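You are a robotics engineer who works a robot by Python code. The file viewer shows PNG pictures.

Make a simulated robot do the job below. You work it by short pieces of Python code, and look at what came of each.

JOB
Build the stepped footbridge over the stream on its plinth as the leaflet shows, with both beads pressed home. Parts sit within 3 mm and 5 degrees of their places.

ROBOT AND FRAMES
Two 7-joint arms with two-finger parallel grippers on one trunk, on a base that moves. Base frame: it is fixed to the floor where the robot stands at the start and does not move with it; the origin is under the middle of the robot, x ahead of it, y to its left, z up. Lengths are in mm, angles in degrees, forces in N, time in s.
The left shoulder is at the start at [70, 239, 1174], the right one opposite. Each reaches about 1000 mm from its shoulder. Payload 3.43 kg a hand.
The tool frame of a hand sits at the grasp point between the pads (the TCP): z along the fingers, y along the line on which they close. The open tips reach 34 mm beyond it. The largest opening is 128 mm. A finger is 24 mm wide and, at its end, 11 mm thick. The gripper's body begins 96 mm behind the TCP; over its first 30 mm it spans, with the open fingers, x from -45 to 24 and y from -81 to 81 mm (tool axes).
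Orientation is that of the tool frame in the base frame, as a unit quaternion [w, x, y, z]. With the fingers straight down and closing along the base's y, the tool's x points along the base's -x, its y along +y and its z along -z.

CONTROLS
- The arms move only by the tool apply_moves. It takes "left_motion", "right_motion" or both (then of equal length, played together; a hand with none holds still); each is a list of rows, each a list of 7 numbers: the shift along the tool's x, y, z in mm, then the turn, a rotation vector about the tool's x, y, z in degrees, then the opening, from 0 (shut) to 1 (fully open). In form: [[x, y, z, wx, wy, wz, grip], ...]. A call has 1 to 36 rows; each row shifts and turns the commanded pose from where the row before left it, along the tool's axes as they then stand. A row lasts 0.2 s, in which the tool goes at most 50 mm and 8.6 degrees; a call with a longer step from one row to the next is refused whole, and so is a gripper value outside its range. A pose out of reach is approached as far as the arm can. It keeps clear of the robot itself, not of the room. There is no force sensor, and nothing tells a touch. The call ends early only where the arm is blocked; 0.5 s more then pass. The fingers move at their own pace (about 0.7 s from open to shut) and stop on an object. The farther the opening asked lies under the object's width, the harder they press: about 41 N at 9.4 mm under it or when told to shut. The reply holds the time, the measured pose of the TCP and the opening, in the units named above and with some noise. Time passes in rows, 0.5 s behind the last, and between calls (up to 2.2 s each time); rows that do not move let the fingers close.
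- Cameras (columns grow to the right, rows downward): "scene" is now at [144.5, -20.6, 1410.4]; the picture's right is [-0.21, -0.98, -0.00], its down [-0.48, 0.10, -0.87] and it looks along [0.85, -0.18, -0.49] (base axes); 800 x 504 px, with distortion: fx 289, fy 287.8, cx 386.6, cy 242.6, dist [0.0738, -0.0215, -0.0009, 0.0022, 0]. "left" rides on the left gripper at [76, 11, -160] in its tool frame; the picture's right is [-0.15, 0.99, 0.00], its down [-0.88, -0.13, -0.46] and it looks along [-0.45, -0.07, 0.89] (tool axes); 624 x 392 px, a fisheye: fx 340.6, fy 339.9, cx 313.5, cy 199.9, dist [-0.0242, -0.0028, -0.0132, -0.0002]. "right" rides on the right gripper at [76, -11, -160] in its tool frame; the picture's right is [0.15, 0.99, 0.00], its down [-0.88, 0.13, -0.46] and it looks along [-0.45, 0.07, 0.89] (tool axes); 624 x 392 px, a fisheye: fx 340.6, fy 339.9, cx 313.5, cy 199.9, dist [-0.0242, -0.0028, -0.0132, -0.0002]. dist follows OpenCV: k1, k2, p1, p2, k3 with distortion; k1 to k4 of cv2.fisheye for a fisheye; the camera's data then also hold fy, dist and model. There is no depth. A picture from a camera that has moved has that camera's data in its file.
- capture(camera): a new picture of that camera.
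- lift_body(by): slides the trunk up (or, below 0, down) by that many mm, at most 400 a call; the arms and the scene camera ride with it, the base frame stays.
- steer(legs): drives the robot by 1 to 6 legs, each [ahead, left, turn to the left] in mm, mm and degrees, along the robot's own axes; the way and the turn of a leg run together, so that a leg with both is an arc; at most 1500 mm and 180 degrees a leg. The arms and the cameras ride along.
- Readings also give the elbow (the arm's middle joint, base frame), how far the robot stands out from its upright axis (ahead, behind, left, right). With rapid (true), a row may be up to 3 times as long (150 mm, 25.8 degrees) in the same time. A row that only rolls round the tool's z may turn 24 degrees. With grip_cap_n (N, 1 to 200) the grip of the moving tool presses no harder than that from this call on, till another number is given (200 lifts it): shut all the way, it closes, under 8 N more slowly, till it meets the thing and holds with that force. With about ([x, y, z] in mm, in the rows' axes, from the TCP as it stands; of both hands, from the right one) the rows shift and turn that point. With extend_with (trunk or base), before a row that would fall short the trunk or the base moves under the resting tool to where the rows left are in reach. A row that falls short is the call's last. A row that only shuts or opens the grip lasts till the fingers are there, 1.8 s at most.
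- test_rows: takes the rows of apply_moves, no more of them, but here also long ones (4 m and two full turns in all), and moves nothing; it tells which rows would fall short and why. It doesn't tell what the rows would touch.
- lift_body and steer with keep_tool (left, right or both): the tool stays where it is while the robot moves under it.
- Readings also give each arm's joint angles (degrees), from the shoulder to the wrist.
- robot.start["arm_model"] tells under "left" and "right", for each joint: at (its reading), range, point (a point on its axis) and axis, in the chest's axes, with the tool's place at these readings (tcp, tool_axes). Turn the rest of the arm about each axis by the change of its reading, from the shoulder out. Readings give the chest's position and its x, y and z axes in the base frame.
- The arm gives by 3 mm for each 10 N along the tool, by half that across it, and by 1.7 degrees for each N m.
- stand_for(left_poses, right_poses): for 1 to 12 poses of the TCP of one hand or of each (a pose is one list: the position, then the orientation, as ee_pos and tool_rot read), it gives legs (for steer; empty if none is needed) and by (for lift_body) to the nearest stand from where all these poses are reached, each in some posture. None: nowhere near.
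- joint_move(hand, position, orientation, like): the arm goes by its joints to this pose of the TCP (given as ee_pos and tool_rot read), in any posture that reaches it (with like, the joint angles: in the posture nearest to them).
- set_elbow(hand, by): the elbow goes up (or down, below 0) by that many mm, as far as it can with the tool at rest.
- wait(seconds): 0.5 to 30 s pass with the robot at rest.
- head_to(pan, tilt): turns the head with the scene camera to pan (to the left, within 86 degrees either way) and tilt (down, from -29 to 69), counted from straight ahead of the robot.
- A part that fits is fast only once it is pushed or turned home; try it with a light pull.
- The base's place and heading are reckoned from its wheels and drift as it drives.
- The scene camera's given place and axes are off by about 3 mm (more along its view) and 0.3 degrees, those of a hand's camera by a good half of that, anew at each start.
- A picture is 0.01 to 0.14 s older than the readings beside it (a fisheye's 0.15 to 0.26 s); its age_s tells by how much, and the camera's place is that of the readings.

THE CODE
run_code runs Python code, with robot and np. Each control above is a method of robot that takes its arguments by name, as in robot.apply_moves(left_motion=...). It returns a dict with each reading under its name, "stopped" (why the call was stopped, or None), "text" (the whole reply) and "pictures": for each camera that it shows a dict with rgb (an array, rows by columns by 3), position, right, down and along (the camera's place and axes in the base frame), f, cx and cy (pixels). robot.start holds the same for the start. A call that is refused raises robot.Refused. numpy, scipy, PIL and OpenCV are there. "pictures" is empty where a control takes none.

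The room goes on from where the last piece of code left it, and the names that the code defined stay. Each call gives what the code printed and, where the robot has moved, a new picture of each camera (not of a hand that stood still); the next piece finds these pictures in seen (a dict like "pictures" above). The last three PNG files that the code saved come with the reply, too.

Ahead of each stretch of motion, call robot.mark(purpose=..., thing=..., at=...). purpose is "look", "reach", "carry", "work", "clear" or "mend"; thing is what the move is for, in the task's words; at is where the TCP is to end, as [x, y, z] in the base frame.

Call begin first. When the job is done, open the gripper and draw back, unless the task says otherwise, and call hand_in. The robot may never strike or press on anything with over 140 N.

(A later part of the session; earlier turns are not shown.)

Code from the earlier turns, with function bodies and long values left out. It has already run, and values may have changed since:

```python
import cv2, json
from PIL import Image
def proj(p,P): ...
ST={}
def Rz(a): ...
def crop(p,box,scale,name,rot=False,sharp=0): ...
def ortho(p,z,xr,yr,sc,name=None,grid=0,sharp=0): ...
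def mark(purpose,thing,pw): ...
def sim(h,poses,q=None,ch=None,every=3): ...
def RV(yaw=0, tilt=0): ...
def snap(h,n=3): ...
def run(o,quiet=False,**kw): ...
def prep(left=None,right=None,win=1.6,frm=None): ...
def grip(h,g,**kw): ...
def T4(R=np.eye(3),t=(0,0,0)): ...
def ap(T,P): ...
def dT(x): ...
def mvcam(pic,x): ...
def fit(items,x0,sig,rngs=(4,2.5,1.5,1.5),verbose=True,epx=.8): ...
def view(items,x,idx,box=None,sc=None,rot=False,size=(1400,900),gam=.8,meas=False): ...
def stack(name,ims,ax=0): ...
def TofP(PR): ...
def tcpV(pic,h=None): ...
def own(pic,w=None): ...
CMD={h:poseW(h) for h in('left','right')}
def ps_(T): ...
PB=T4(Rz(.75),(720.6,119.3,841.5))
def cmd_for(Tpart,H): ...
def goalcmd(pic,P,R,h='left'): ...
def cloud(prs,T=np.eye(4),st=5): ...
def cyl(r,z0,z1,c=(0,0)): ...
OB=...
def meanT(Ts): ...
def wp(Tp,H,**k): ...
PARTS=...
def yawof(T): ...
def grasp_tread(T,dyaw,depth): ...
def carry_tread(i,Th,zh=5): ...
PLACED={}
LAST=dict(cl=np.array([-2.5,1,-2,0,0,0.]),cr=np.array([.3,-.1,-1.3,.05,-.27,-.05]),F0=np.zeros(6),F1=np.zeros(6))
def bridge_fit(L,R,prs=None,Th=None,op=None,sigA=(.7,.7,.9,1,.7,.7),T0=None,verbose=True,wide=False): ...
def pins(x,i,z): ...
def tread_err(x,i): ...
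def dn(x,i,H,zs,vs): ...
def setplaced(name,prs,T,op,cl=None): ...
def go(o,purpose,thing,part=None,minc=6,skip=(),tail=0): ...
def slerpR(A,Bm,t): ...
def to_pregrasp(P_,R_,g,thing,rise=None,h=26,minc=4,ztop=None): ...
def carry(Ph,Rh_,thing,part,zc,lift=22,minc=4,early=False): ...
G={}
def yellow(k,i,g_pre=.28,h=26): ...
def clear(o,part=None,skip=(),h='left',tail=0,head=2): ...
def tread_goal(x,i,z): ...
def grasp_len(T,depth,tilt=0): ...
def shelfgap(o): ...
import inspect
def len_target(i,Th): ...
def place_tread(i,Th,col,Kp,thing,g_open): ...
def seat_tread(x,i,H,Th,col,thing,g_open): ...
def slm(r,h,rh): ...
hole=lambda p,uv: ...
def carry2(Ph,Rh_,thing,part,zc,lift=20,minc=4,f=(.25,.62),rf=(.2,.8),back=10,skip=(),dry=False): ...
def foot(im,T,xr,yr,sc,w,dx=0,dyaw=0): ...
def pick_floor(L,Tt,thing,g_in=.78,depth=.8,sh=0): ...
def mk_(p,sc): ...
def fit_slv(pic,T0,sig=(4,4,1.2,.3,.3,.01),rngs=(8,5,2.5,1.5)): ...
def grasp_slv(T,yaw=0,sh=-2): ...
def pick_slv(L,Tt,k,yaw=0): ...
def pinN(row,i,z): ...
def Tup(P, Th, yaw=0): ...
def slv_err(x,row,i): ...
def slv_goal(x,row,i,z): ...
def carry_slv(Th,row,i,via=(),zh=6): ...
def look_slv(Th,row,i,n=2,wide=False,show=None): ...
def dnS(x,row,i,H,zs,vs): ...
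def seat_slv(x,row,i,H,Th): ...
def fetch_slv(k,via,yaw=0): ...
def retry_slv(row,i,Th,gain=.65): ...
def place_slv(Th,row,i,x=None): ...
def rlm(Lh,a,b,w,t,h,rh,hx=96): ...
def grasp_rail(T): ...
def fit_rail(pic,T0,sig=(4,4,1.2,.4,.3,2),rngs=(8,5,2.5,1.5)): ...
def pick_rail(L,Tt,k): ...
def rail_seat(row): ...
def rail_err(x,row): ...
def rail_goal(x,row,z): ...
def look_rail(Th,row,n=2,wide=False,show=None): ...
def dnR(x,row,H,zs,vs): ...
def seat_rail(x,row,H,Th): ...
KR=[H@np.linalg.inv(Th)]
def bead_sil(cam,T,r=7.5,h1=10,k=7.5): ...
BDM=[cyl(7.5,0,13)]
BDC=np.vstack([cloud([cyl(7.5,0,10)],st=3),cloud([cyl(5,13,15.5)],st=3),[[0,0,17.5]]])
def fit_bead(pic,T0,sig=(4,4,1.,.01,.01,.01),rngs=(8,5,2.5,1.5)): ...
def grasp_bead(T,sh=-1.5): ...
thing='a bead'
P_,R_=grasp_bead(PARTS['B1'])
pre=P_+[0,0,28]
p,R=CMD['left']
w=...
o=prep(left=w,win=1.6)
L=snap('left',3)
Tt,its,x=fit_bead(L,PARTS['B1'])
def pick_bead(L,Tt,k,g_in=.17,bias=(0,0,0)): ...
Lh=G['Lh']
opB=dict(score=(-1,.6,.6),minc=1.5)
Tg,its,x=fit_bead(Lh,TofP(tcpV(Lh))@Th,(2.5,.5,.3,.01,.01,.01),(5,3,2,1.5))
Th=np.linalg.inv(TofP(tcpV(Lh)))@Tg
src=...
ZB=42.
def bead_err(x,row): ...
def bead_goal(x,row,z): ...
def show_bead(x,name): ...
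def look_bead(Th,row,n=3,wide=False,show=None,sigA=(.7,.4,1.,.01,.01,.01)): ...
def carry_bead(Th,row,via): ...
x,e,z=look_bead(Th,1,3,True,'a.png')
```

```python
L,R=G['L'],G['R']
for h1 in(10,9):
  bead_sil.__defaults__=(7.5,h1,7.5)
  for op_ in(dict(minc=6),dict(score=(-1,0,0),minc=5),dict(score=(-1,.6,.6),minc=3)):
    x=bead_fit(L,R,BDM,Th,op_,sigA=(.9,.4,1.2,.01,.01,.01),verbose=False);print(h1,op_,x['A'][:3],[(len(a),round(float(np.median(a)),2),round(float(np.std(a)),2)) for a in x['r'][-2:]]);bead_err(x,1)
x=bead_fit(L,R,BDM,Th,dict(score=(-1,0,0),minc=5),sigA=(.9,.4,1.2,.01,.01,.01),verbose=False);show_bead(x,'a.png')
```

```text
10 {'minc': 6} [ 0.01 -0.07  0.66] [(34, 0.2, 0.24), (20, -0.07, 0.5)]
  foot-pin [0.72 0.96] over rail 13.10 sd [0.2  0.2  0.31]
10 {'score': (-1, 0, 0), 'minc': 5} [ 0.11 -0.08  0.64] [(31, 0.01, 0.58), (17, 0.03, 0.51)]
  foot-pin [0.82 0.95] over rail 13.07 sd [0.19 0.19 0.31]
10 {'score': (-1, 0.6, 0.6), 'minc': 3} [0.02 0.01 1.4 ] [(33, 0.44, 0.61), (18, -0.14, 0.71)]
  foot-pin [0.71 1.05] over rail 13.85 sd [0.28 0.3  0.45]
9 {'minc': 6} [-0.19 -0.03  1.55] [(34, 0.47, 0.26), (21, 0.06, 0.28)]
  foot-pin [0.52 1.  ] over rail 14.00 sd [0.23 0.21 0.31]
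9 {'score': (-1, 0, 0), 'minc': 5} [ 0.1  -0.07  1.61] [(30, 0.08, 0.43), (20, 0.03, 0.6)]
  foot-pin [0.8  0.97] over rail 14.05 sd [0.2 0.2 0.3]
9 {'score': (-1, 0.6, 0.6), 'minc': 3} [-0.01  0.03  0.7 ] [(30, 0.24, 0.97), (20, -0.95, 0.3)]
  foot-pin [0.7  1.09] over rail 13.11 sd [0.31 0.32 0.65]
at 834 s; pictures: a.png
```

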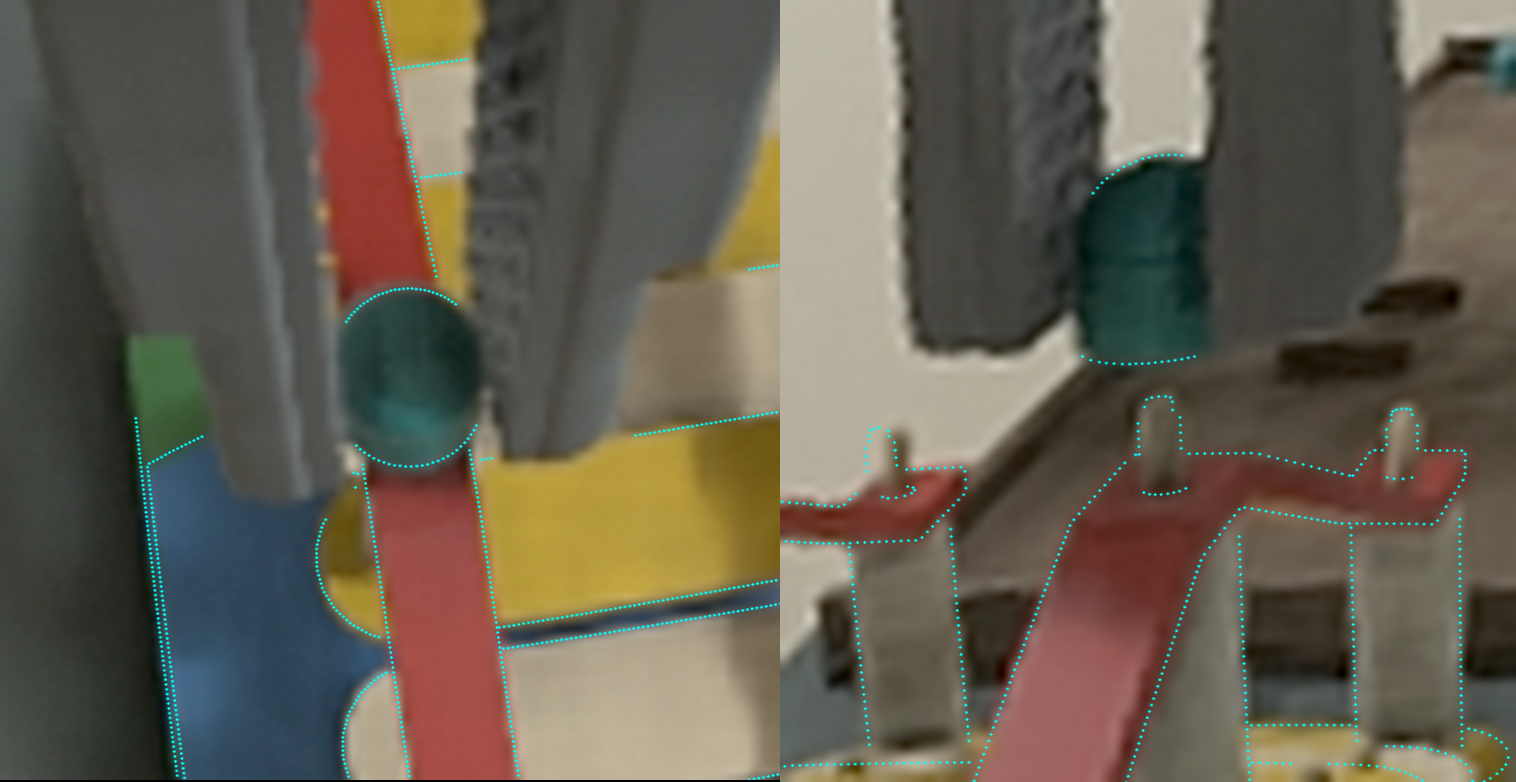

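```python
bead_sil.__defaults__=(7.5,9.3,7.5);opB=dict(minc=6)
LAST['F1']=np.array([-.05,0,.03,-.1,0,.02])
x=bead_fit(L,R,BDM,Th,opB,sigA=(.9,.4,1.2,.01,.01,.01));bead_err(x,1)
Th=np.linalg.inv(TofP(tcpV(mvcam(L,x['cl']))))@x['T'];print(Th[:3,3])
def dnB(x,row,H,zs,vs): return run(prep(left=[wp(bead_goal(x,row,z),H,v=v,t=1) for z,v in zip(zs,vs)],win=.6))
H0=np.linalg.inv(TofP(CMD['left']))@x['T'];Hp=meanT(KR)@Th;H=meanT([H0,H0,Hp]);Hs=[H0]
mark('work',thing,cmd_for(bead_goal(x,1,0),H)[0])
dnB(x,1,H,(9.6,3.5),(1.6,1.5));x,e,z=look_bead(Th,1,3,False,'a.png')
```

```text
n/res [(1614, 0.24), (1536, 0.3), (34, 0.52), (21, 0.16)] cl [-2.64  1.11 -2.93 -0.1  -0.1  -0.04] cr [ 0.22 -0.72 -1.19]
  F0 [ 0.08 -0.    0.08 -0.06 -0.01 -0.12] F1 [-0.02 -0.03  0.02  0.03  0.    0.02] A [-0.1  -0.05  1.29  0.    0.   -0.  ]
  foot-pin [0.6  0.99] over rail 13.74 sd [0.22 0.21 0.31]
[ 2.2  -0.06 34.32]
left [724.37 151.21 967.1 ] w 14.5 dev [-0.88  1.3  -0.21  0.19 -0.1  -0.14] elb [ 388.  160. 1266.] [ 104.   10. -102.  101.  101.  -78.   10.] t 836.7 chest 1168.2
  n/res [(1619, 0.24), (1459, 0.29), (34, 0.33), (16, 0.15)] cl [-1.84  2.42 -2.38 -0.04 -0.16 -0.06] cr [ 0.28 -0.73 -1.15]
  F0 [ 0.05  0.03  0.06 -0.06 -0.01 -0.1 ] F1 [ 0.02 -0.04  0.02  0.07  0.    0.01] A [-0.06 -0.01  0.16  0.    0.    0.  ]
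  foot-pin [-0.43 -0.09] over rail 3.34 sd [0.21 0.22 0.3 ]
at 839 s; pictures: scene, left, a.png
```

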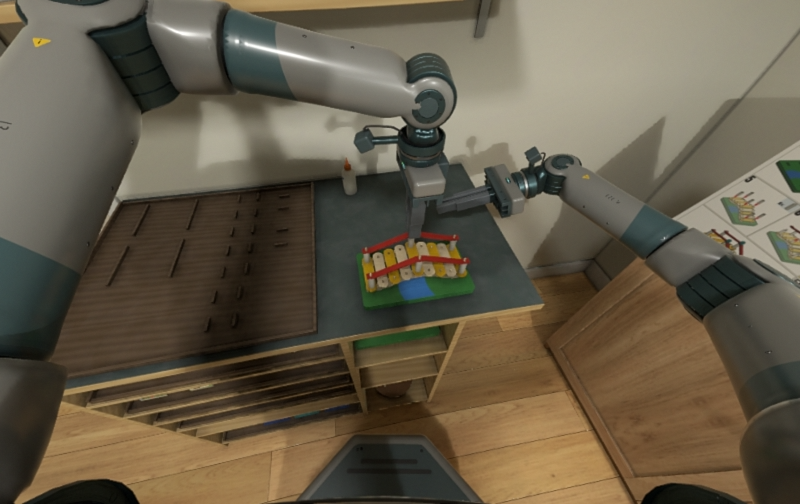

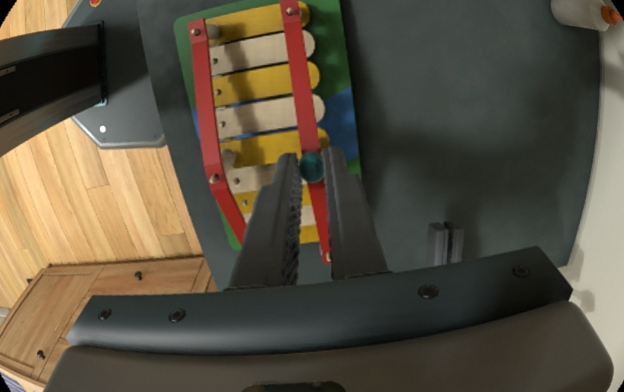

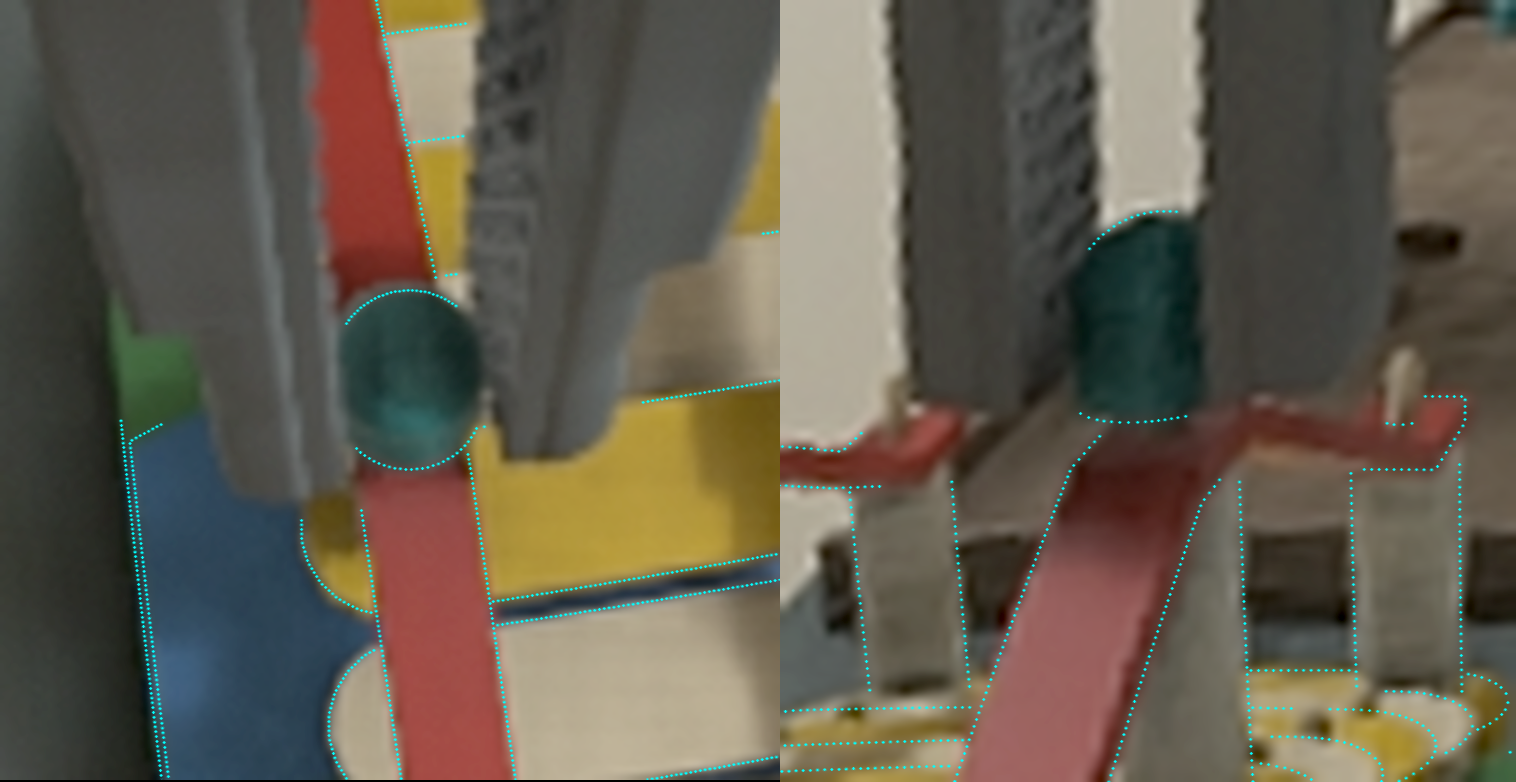

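```python
Hs.append(np.linalg.inv(TofP(CMD['left']))@x['T']);H=meanT(Hs+[H]);KB=[H@np.linalg.inv(Th)]
dnB(x,1,H,(-5,),(1.2,));x,e,z=look_bead(Th,1,3,False,'a.png');print('give',z+5,'-> N',(z+5)/.3)
```

```text
left [724.63 149.93 964.9 ] w 14.5 dev [-0.73 -0.02  5.75  0.04 -0.04 -0.12] elb [ 389.  163. 1263.] [ 104.   10. -102.  101.  101.  -78.   10.] t 843.0 chest 1168.4
  n/res [(1633, 0.25), (1455, 0.3), (34, 0.29), (12, 0.21)] cl [-2.17  2.4  -2.11 -0.28 -0.22 -0.13] cr [ 0.21 -0.49 -1.37]
  F0 [ 0.04  0.01  0.04 -0.03 -0.01 -0.07] F1 [ 0.04 -0.01  0.01  0.05  0.    0.01] A [-0.07 -0.03  0.26  0.    0.    0.  ]
  foot-pin [-0.36 -0.46] over rail -0.07 sd [0.22 0.23 0.34]
give 4.933941710908812 -> N 16.44647236969604
at 845 s; pictures: scene, left, a.png
```

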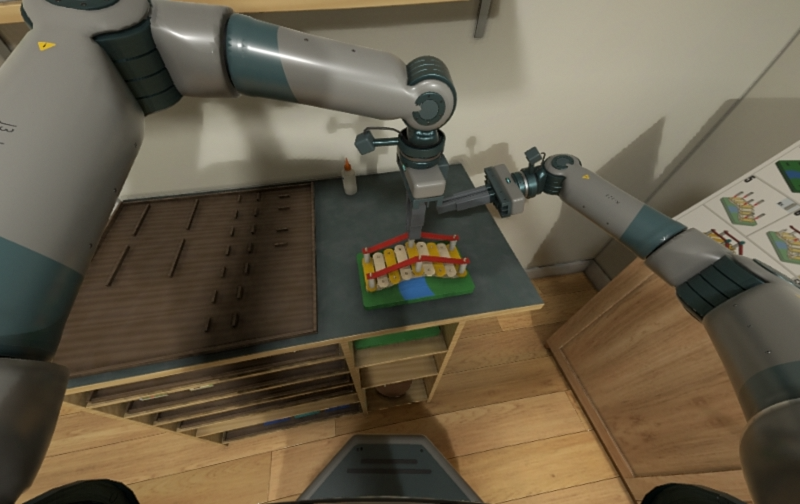

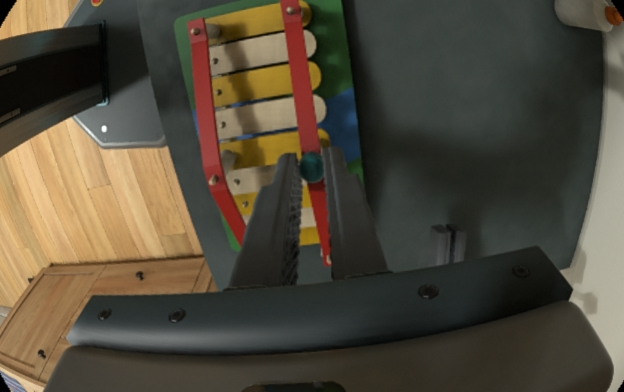

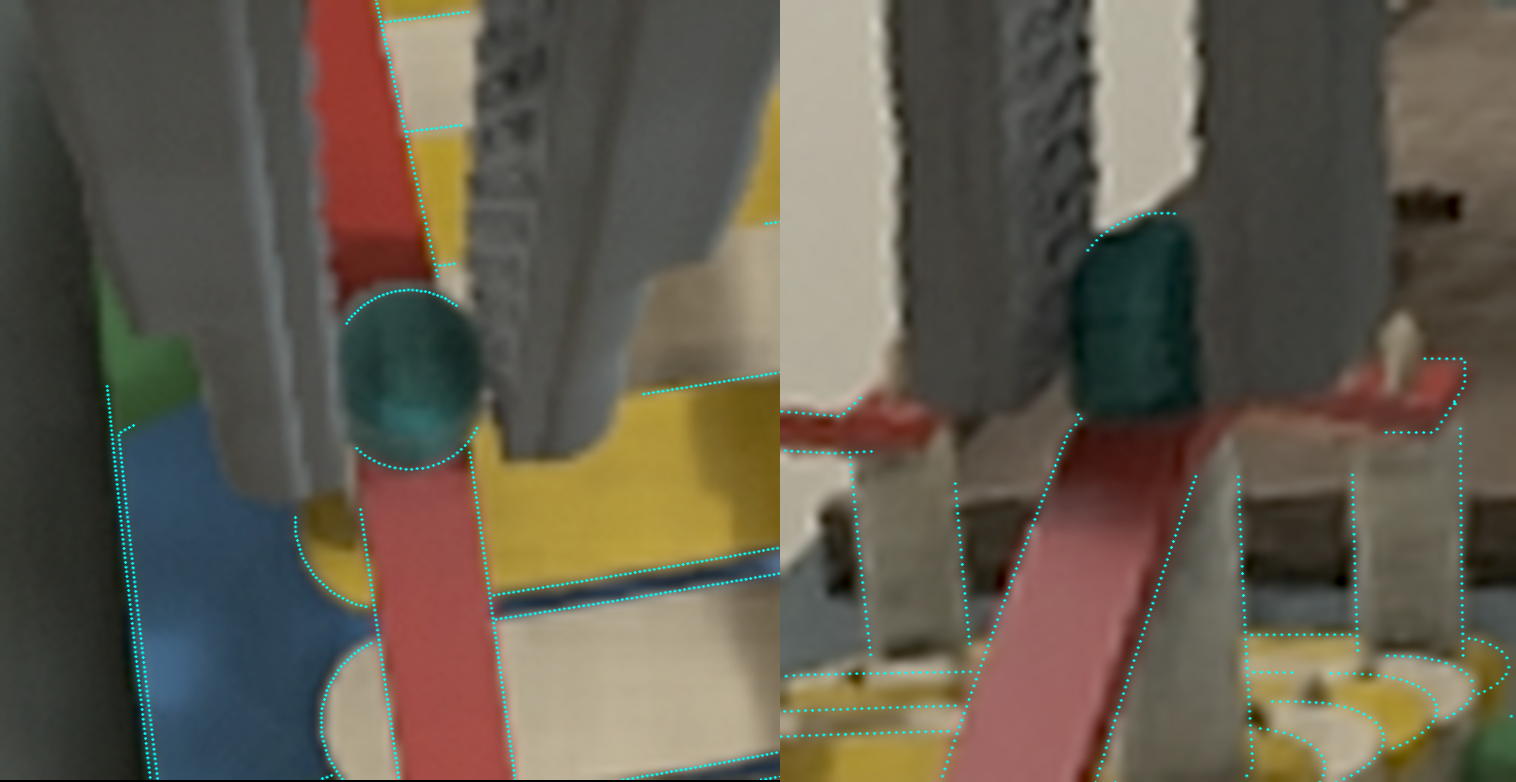

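```python
R_a=G['R'];dnB(x,1,H,(-8.5,),(1.5,));x,e,z=look_bead(Th,1,3,False,None);R_b=G['R'];print('give',z+8.5)
dnB(x,1,H,(0,2.2),(2.5,1));x2,e,z=look_bead(Th,1,3,False,'a.png');R_c=G['R']
print({k:np.round(ap(x2['placed'][k],[0,0,0])[2]-ap(x['placed'][k],[0,0,0])[2],2) for k in x['placed']})
stack('b.png',[crop(p_,(120,25,225,215),4.6,None,False,.5) for p_ in(R_a,R_b,R_c)],1)
```

```text
left [724.82 150.05 964.9 ] w 14.5 dev [-0.55  0.05  9.25  0.04 -0.04 -0.14] elb [ 390.  163. 1263.] [ 104.   10. -102.  101.  101.  -78.    9.] t 848.4 chest 1168.9
  n/res [(1633, 0.24), (1449, 0.31), (34, 0.25), (12, 0.15)] cl [-2.3   2.09 -1.89 -0.16 -0.21 -0.1 ] cr [ 0.3  -0.92 -0.69]
  F0 [ 0.02  0.01  0.03  0.01 -0.   -0.06] F1 [0.1  0.02 0.01 0.03 0.01 0.01] A [-0.1  -0.02  0.2   0.    0.    0.  ]
  foot-pin [-0.33 -0.5 ] over rail -0.01 sd [0.21 0.22 0.34]
give 8.490545584881488
left [724.94 151.48 966.  ] w 14.5 dev [-0.44  1.41 -0.35 -0.08  0.07 -0.19] elb [ 394.  162. 1264.] [ 104.   10. -101.  101.  101.  -79.    9.] t 854.2 chest 1167.6
  n/res [(1635, 0.24), (1443, 0.32), (33, 0.23), (12, 0.06)] cl [-1.79  2.04 -4.2  -0.51 -0.07 -0.08] cr [-1.11  0.37 -3.51]
  F0 [-0.05  0.08  0.02  0.05 -0.   -0.08] F1 [0.08 0.03 0.   0.11 0.01 0.01] A [-0.    0.06 -0.11  0.    0.   -0.  ]
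  foot-pin [-0.27  0.3 ] over rail 0.55 sd [0.21 0.24 0.32]
{'t0': np.float64(0.1), 't4': np.float64(0.08), 't2': np.float64(0.06), 't-2': np.float64(0.06), 't-4': np.float64(0.06), 't3': np.float64(0.11), 't1': np.float64(0.05), 't-1': np.float64(0.09), 't-3': np.float64(0.12), 's04': np.float64(-0.0), 's14': np.float64(-0.01), 's10': np.float64(0.0), 's00': np.float64(-0.0), 's0-4': np.float64(0.01), 's1-4': np.float64(-0.01), 'r1': np.float64(0.13), 'r0': np.float64(-0.26)}
at 856 s; pictures: scene, a.png, b.png
```

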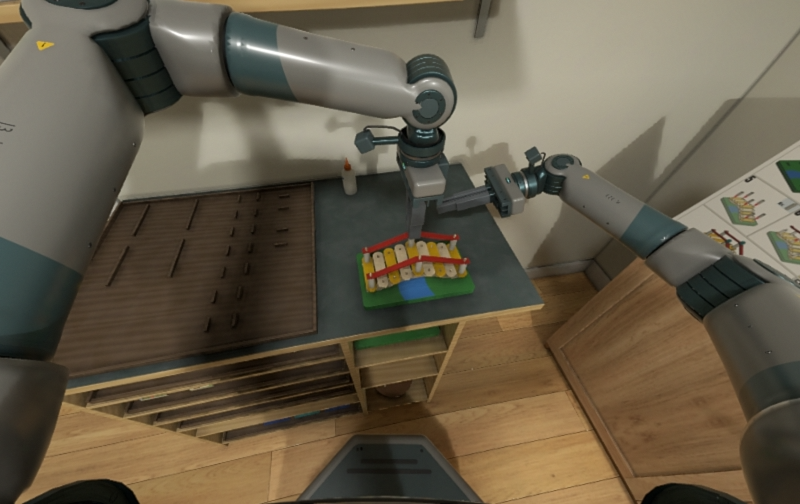

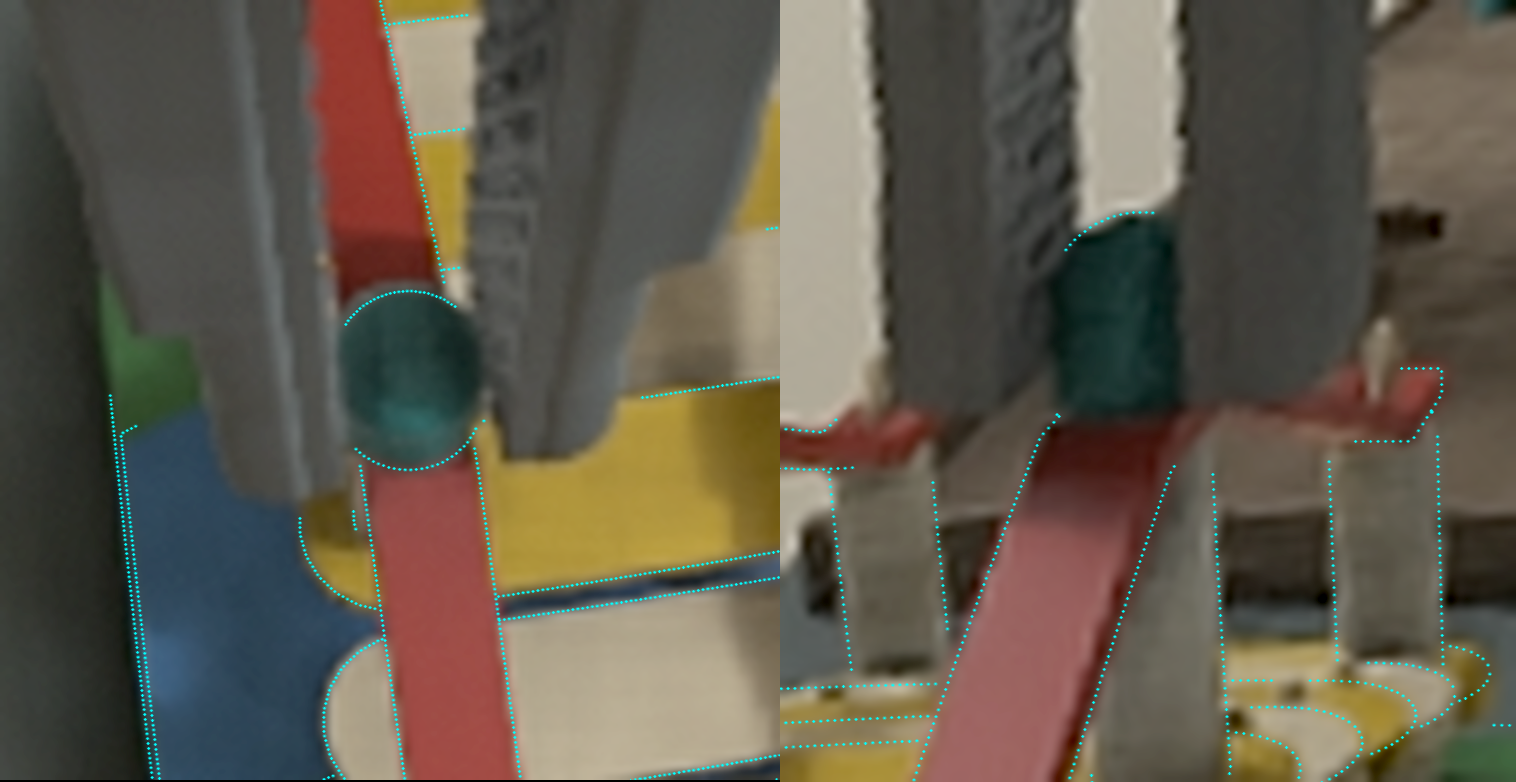

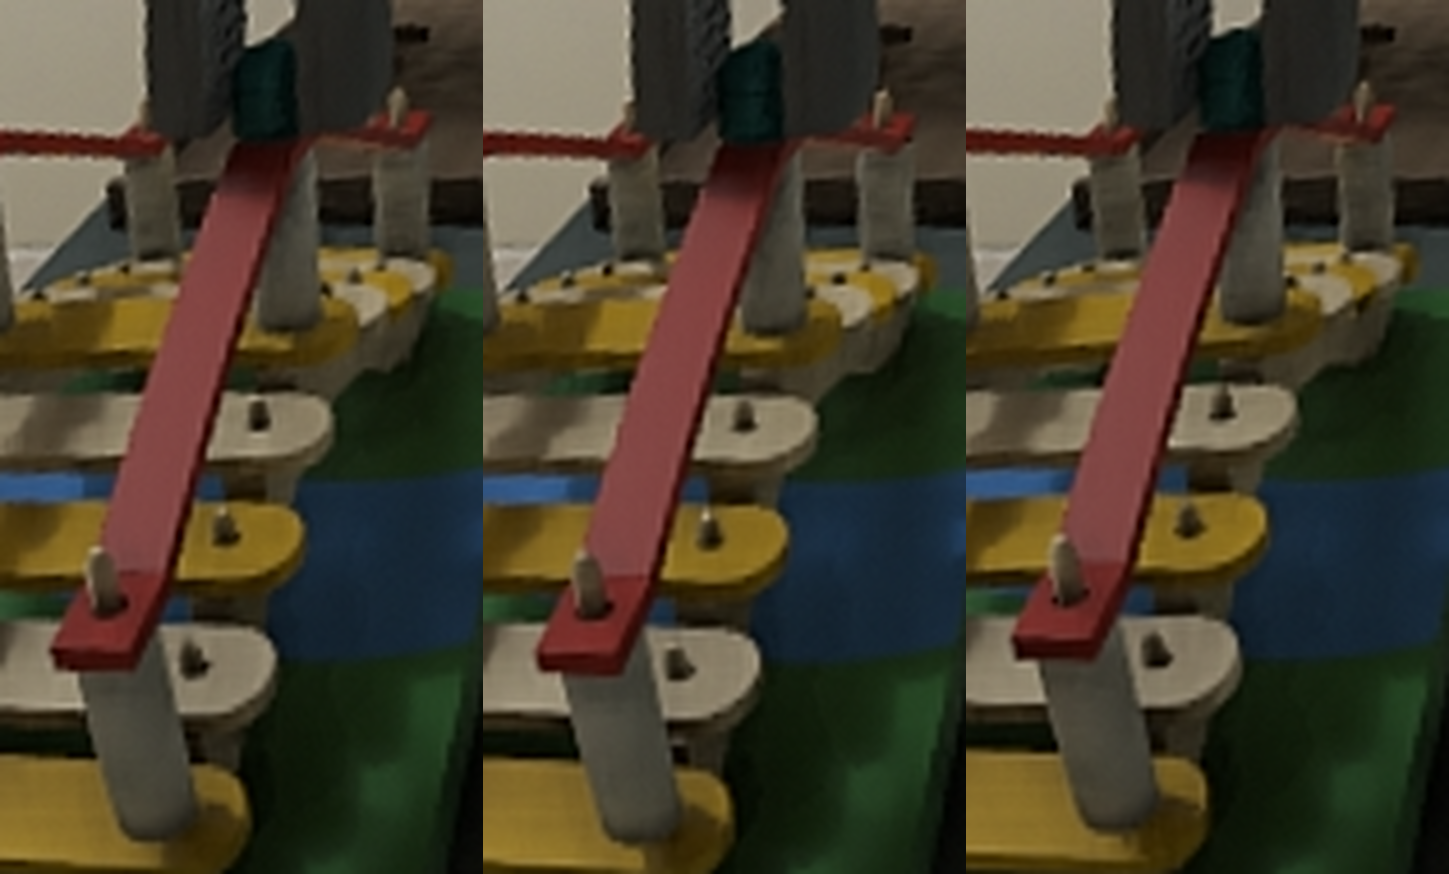

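```python
for k in LAST: LAST[k]=x[k].copy()
LAST['F1']=np.array([-.05,0,.03,-.1,0,.02])
dnB(x,1,H,(-2,),(1.5,));mark('clear',thing,CMD['left'][0]);grip('left',.21)
L,R=snap('left',3),snap('right',3);x=bead_fit(L,R,BDM,None,opB,sigA=(.5,.5,1,.01,.01,.01),T0=bead_goal(x,1,0));bead_err(x,1);G.update(x=x,L=L,R=R);show_bead(x,'a.png')
OB['b1']=ap(x['T'],BDC);Tb1=x['T']
stack('b.png',[crop(p_,(120,25,225,215),4.6,None,False,.5) for p_ in(R_a,R)],1)
```

```text
left [723.55 151.31 965.4 ] w 14.5 dev [-1.83  1.24  3.25  0.04 -0.04 -0.19] elb [ 389.  161. 1263.] [ 104.   10. -102.  101.  101.  -78.   10.] t 859.7 chest 1167.7
left [723.86 150.44 962.7 ] w 26.8 dev [-1.52  0.37  0.55  0.02  0.19  0.27] elb [ 390.  162. 1261.] [ 104.   10. -102.  101.  101.  -78.   10.] t 860.4 chest 1167.6
  n/res [(1731, 0.26), (1425, 0.29), (63, 0.38), (38, 0.29)] cl [-2.04  1.8  -1.9  -0.16 -0.15 -0.19] cr [-0.66 -0.13 -1.01]
  F0 [-0.01  0.06  0.02 -0.1  -0.   -0.06] F1 [ 0.01  0.03  0.02 -0.14  0.    0.01] A [-0.13 -0.5   0.22  0.    0.    0.  ]
  foot-pin [-0.17 -0.28] over rail 0.22 sd [0.23 0.16 0.26]
at 862 s; pictures: scene, left, a.png, b.png
```

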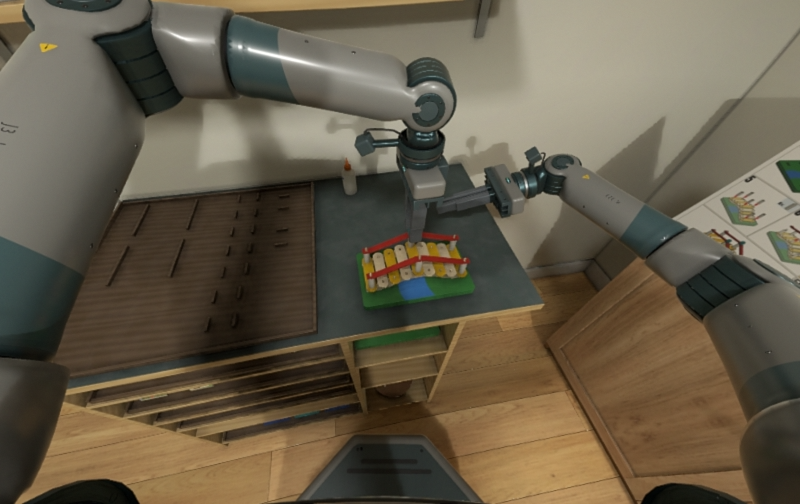

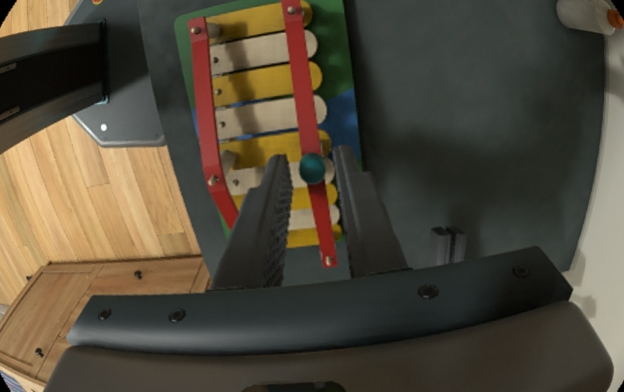

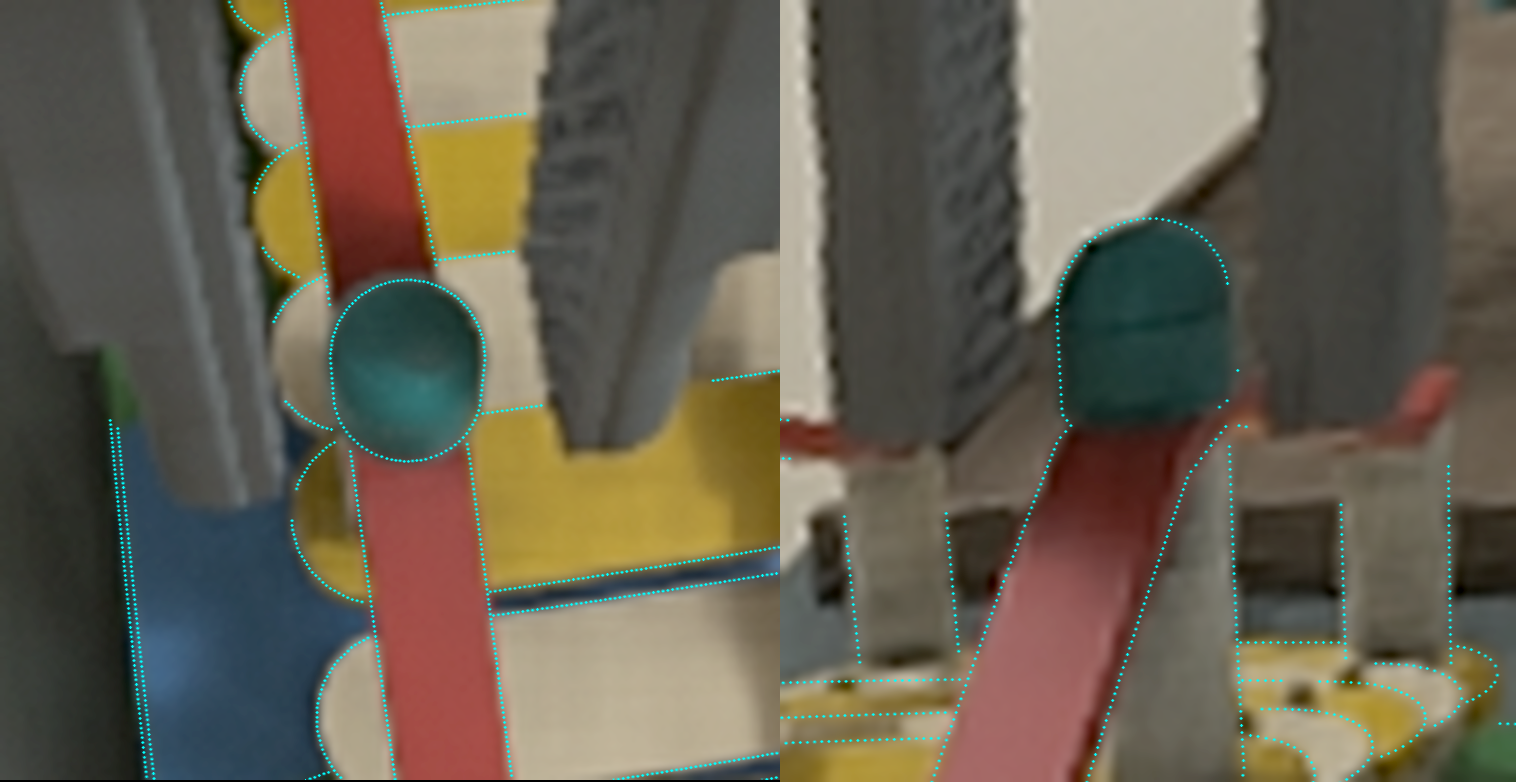

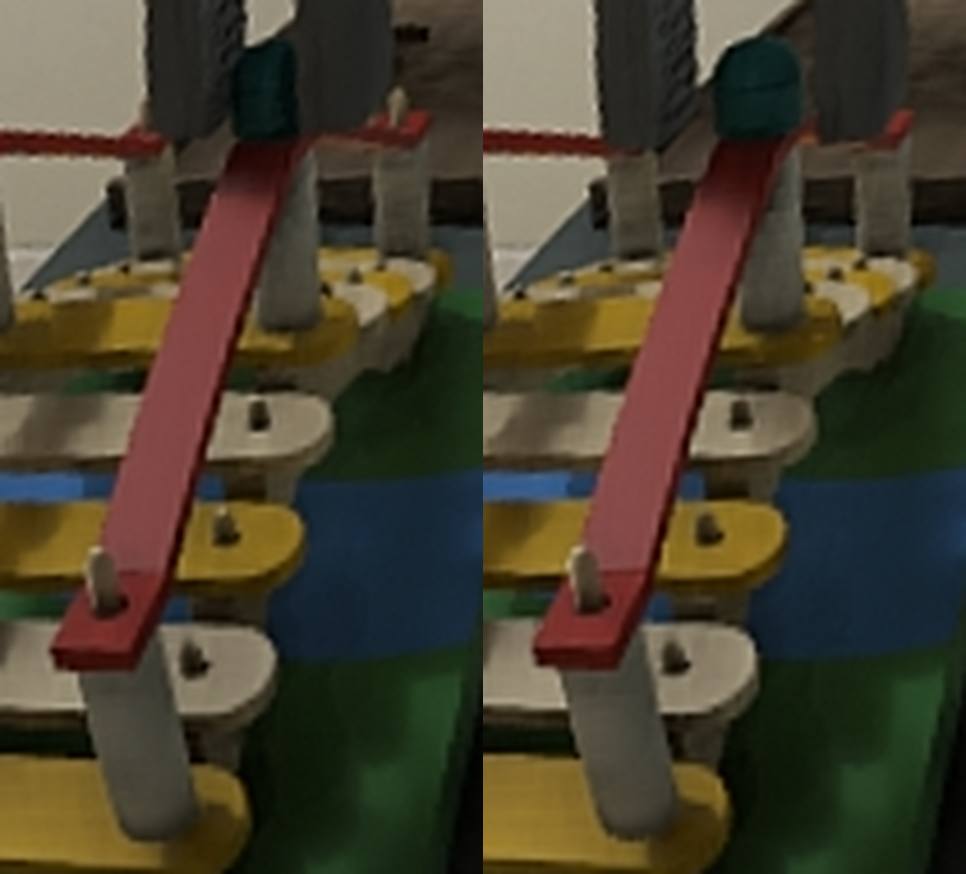

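```python
PLACED['b1']=(BDM,Tb1,opB)
P_,R_=grasp_bead(PARTS['B2']);pre=P_+[0,0,26];p,R=CMD['left'];print(P_)
w=[dict(p=p+[0,0,14],v=18),dict(p=(705,150,992),v=32),dict(p=(600,143,978)),dict(p=(330,118,928),R=R_),dict(p=(62,52,904),R=R_,g=.2),dict(p=pre,v=18)]
o=prep(left=w,win=1.6);sim('left',o['left'][0]+[(P_,R_)]);go(o,'reach',thing,minc=4)
opB=dict(score=(-1,.6,.6),minc=1.5)
L=snap('left',3);Tt,its,x=fit_bead(L,PARTS['B2']);print('  found',ps_(Tt),x['sd'])
im=ortho(L,835.5,(0,90),(0,80),8,grid=10,sharp=.5);im=(255*(im/255.)**.7).astype(np.uint8);cv2.circle(im,(int(Tt[0,3]*8),int((80-Tt[1,3])*8)),60,(255,255,0),1)
stack('a.png',[view(its,x,[0],box=(260,100,360,200),sc=6.4,rot=True),im],1)
```

```text
[ 43.2   44.02 862.  ]
0 [725. 150. 962.] q [ 103.   10. -102.  100.  101.  -78.    9.] e 0.0 elb [ 392.  164. 1259.] wr [ 725.  149. 1198.]
3 [683. 148. 988.] q [ 106.   15. -101.  106.  103.  -80.    9.] e 0.0 elb [ 348.  161. 1276.] wr [ 682.  148. 1224.]
6 [557. 139. 970.] q [ 106.   32. -104.  121.   99.  -79.    7.] e 0.0 elb [ 224.  141. 1265.] wr [ 557.  138. 1206.]
9 [429. 127. 946.] q [ 106.   51. -108.  131.   94.  -80.   -2.] e 0.0 elb [  99.   79. 1239.] wr [ 428.  127. 1182.]
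12 [302. 111. 926.] q [ 107.   71. -111.  134.   90.  -83.  -18.] e 0.0 elb [  -3.  -28. 1205.] wr [ 302.  111. 1162.]
15 [177.  80. 914.] q [ 109.   92. -112.  132.   88.  -88.  -39.] e 0.0 elb [ -59. -161. 1162.] wr [ 177.   80. 1150.]
18 [ 61.  51. 900.] q [ 110.  106. -110.  123.   85.  -92.  -61.] e 0.0 elb [ -68. -262. 1127.] wr [  61.   51. 1136.]
21 [ 43.  44. 862.] q [ 108.  108. -115.  121.   82.  -86.  -65.] e 0.0 elb [ -67. -275. 1123.] wr [  43.   44. 1098.]
  clear {'archB': (11.0, 1, 'hand'), 's10': (14.8, 1, 'hand'), 'B2': (14.7, 19, 'hand'), 'r1': (11.0, 1, 'hand'), 'b1': (5.5, 1, 'hand')} zmin 854
  arm-shelf 124 end q [ 109.  108. -111.  122.   84.  -91.  -65.]
20 rows: every row is in reach
left [ 44.51  46.17 887.3 ] w 26.8 dev [ 1.31  2.15 -0.7   0.46  0.03  0.11] elb [ -67. -277. 1129.] [ 106.  108. -108.  122.   84.  -90.  -64.] t 870.5 chest 1163.4
  edges [(60, 0.28, 0.41)]
  found [ 41.32  42.6  826.86   0.     0.     0.  ] {'A': array([0.5 , 0.28, 0.99, 0.01, 0.01, 0.01])}
at 872 s; pictures: scene, left, a.png
```

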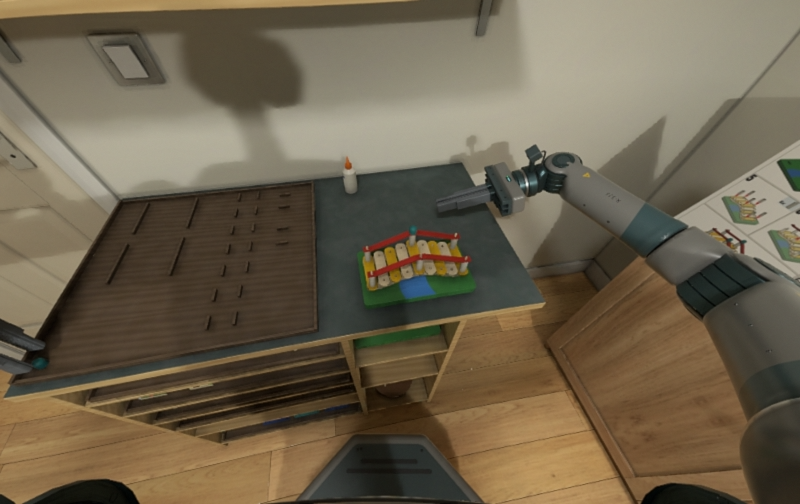

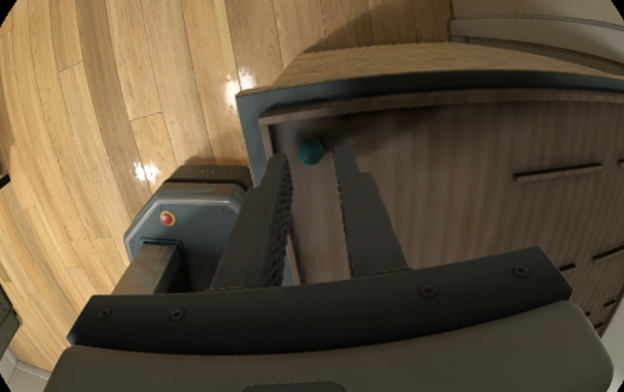

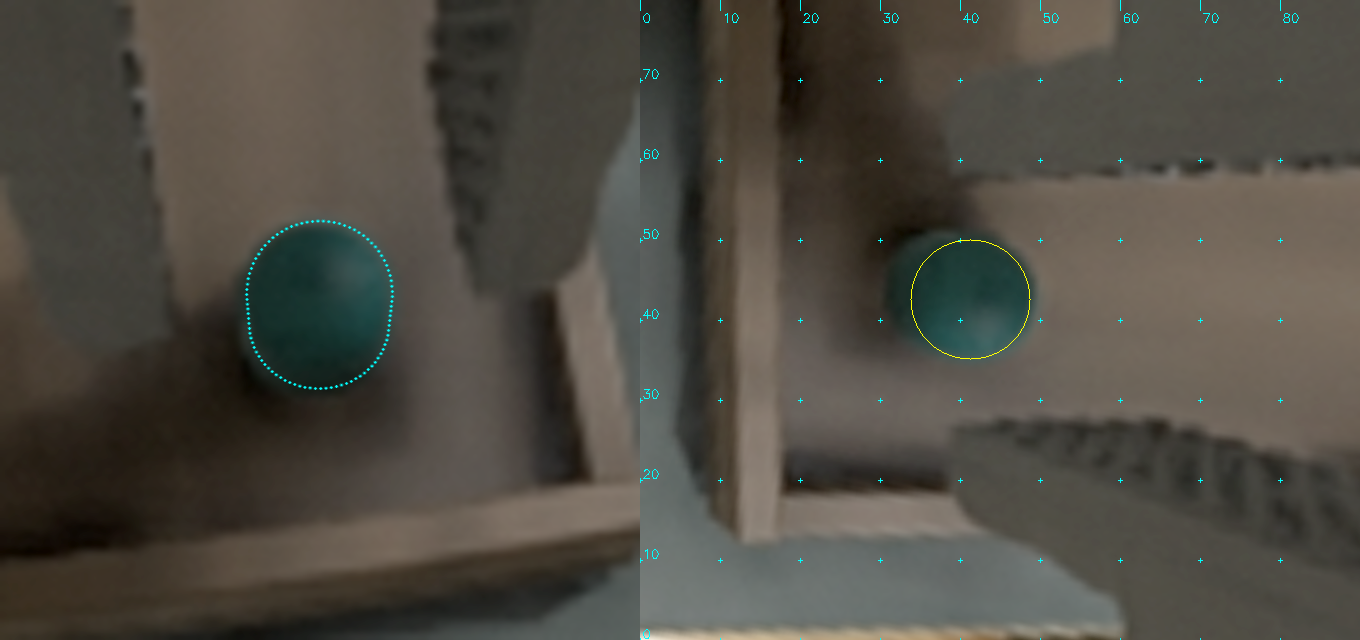

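```python
Tt[:3,3]+=(Tt[:3,3]-L['position'])*(-.5/(L['position'][2]-Tt[2,3]))
Th=pick_bead(L,Tt,'B2',g_in=.16,bias=np.array([0,1.2,0]))
Image.fromarray(view(G['its'],G['xh'],[0],box=(270,120,360,220),sc=7,rot=True,gam=.6)).save('b.png')
KR_=KR;KR=[KR_[0],KB[0]]
carry_bead(Th,0,[(66,56,906),(300,112,930),(450,108,950),(600,94,985),(706,88,994)])
opB=dict(minc=6);x,e,z=look_bead(Th,0,3,True,'a.png',sigA=(.9,.4,1.3,.01,.01,.01))
```

```text
left [ 41.83  44.13 863.4 ] w 20.7 dev [-0.13 -0.07 -0.18  0.15  0.13  0.37] elb [ -67. -274. 1127.] [ 104.  107. -111.  121.   83.  -86.  -64.] t 873.3 chest 1163.4
  edges [(55, 0.08, 0.49)]
  bead in tool [ 1.72  0.17 35.31]
left [ 42.06  43.95 863.1 ] w 14.7 dev [ 0.1  -0.25 -0.48  0.03  0.12 -0.1 ] elb [ -67. -274. 1127.] [ 104.  107. -111.  121.   83.  -86.  -65.] t 875.1 chest 1163.4
  edges [(27, -0.31, 0.48)]
  held [ 1.62 -0.   35.3 ] [0.59 0.47 0.49 0.01 0.01 0.01]
[726.01  86.36 979.09]
  clear {'archF': (8.9, 21, 'part'), 's00': (19.9, 21, 'part'), 'r0': (16.0, 21, 'part')} zmin 838
  arm-shelf 131 end q [105.   8. -99. 108. 102. -80.  19.]
22 rows: every row is in reach
left [724.27  85.6  980.3 ] w 14.7 dev [-1.75 -0.75  1.21 -0.06  0.01  0.17] elb [ 402.  157. 1276.] [106.   8. -99. 110. 102. -79.  20.] t 883.1 chest 1164.4
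  n/res [(1707, 0.23), (1537, 0.3), (33, 0.74), (11, 0.26)] cl [-2.67  1.38 -1.49 -0.24 -0.25 -0.06] cr [-1.02  0.65 -0.99]
  F0 [-0.01  0.09  0.03 -0.29 -0.01 -0.03] F1 [ 0.    0.03  0.01 -0.03  0.    0.02] A [ 0.26 -0.17  0.96  0.    0.   -0.  ]
  foot-pin [-0.52 -0.3 ] over rail 15.56 sd [0.22 0.25 0.34]
at 885 s; pictures: scene, left, b.png, a.png
```

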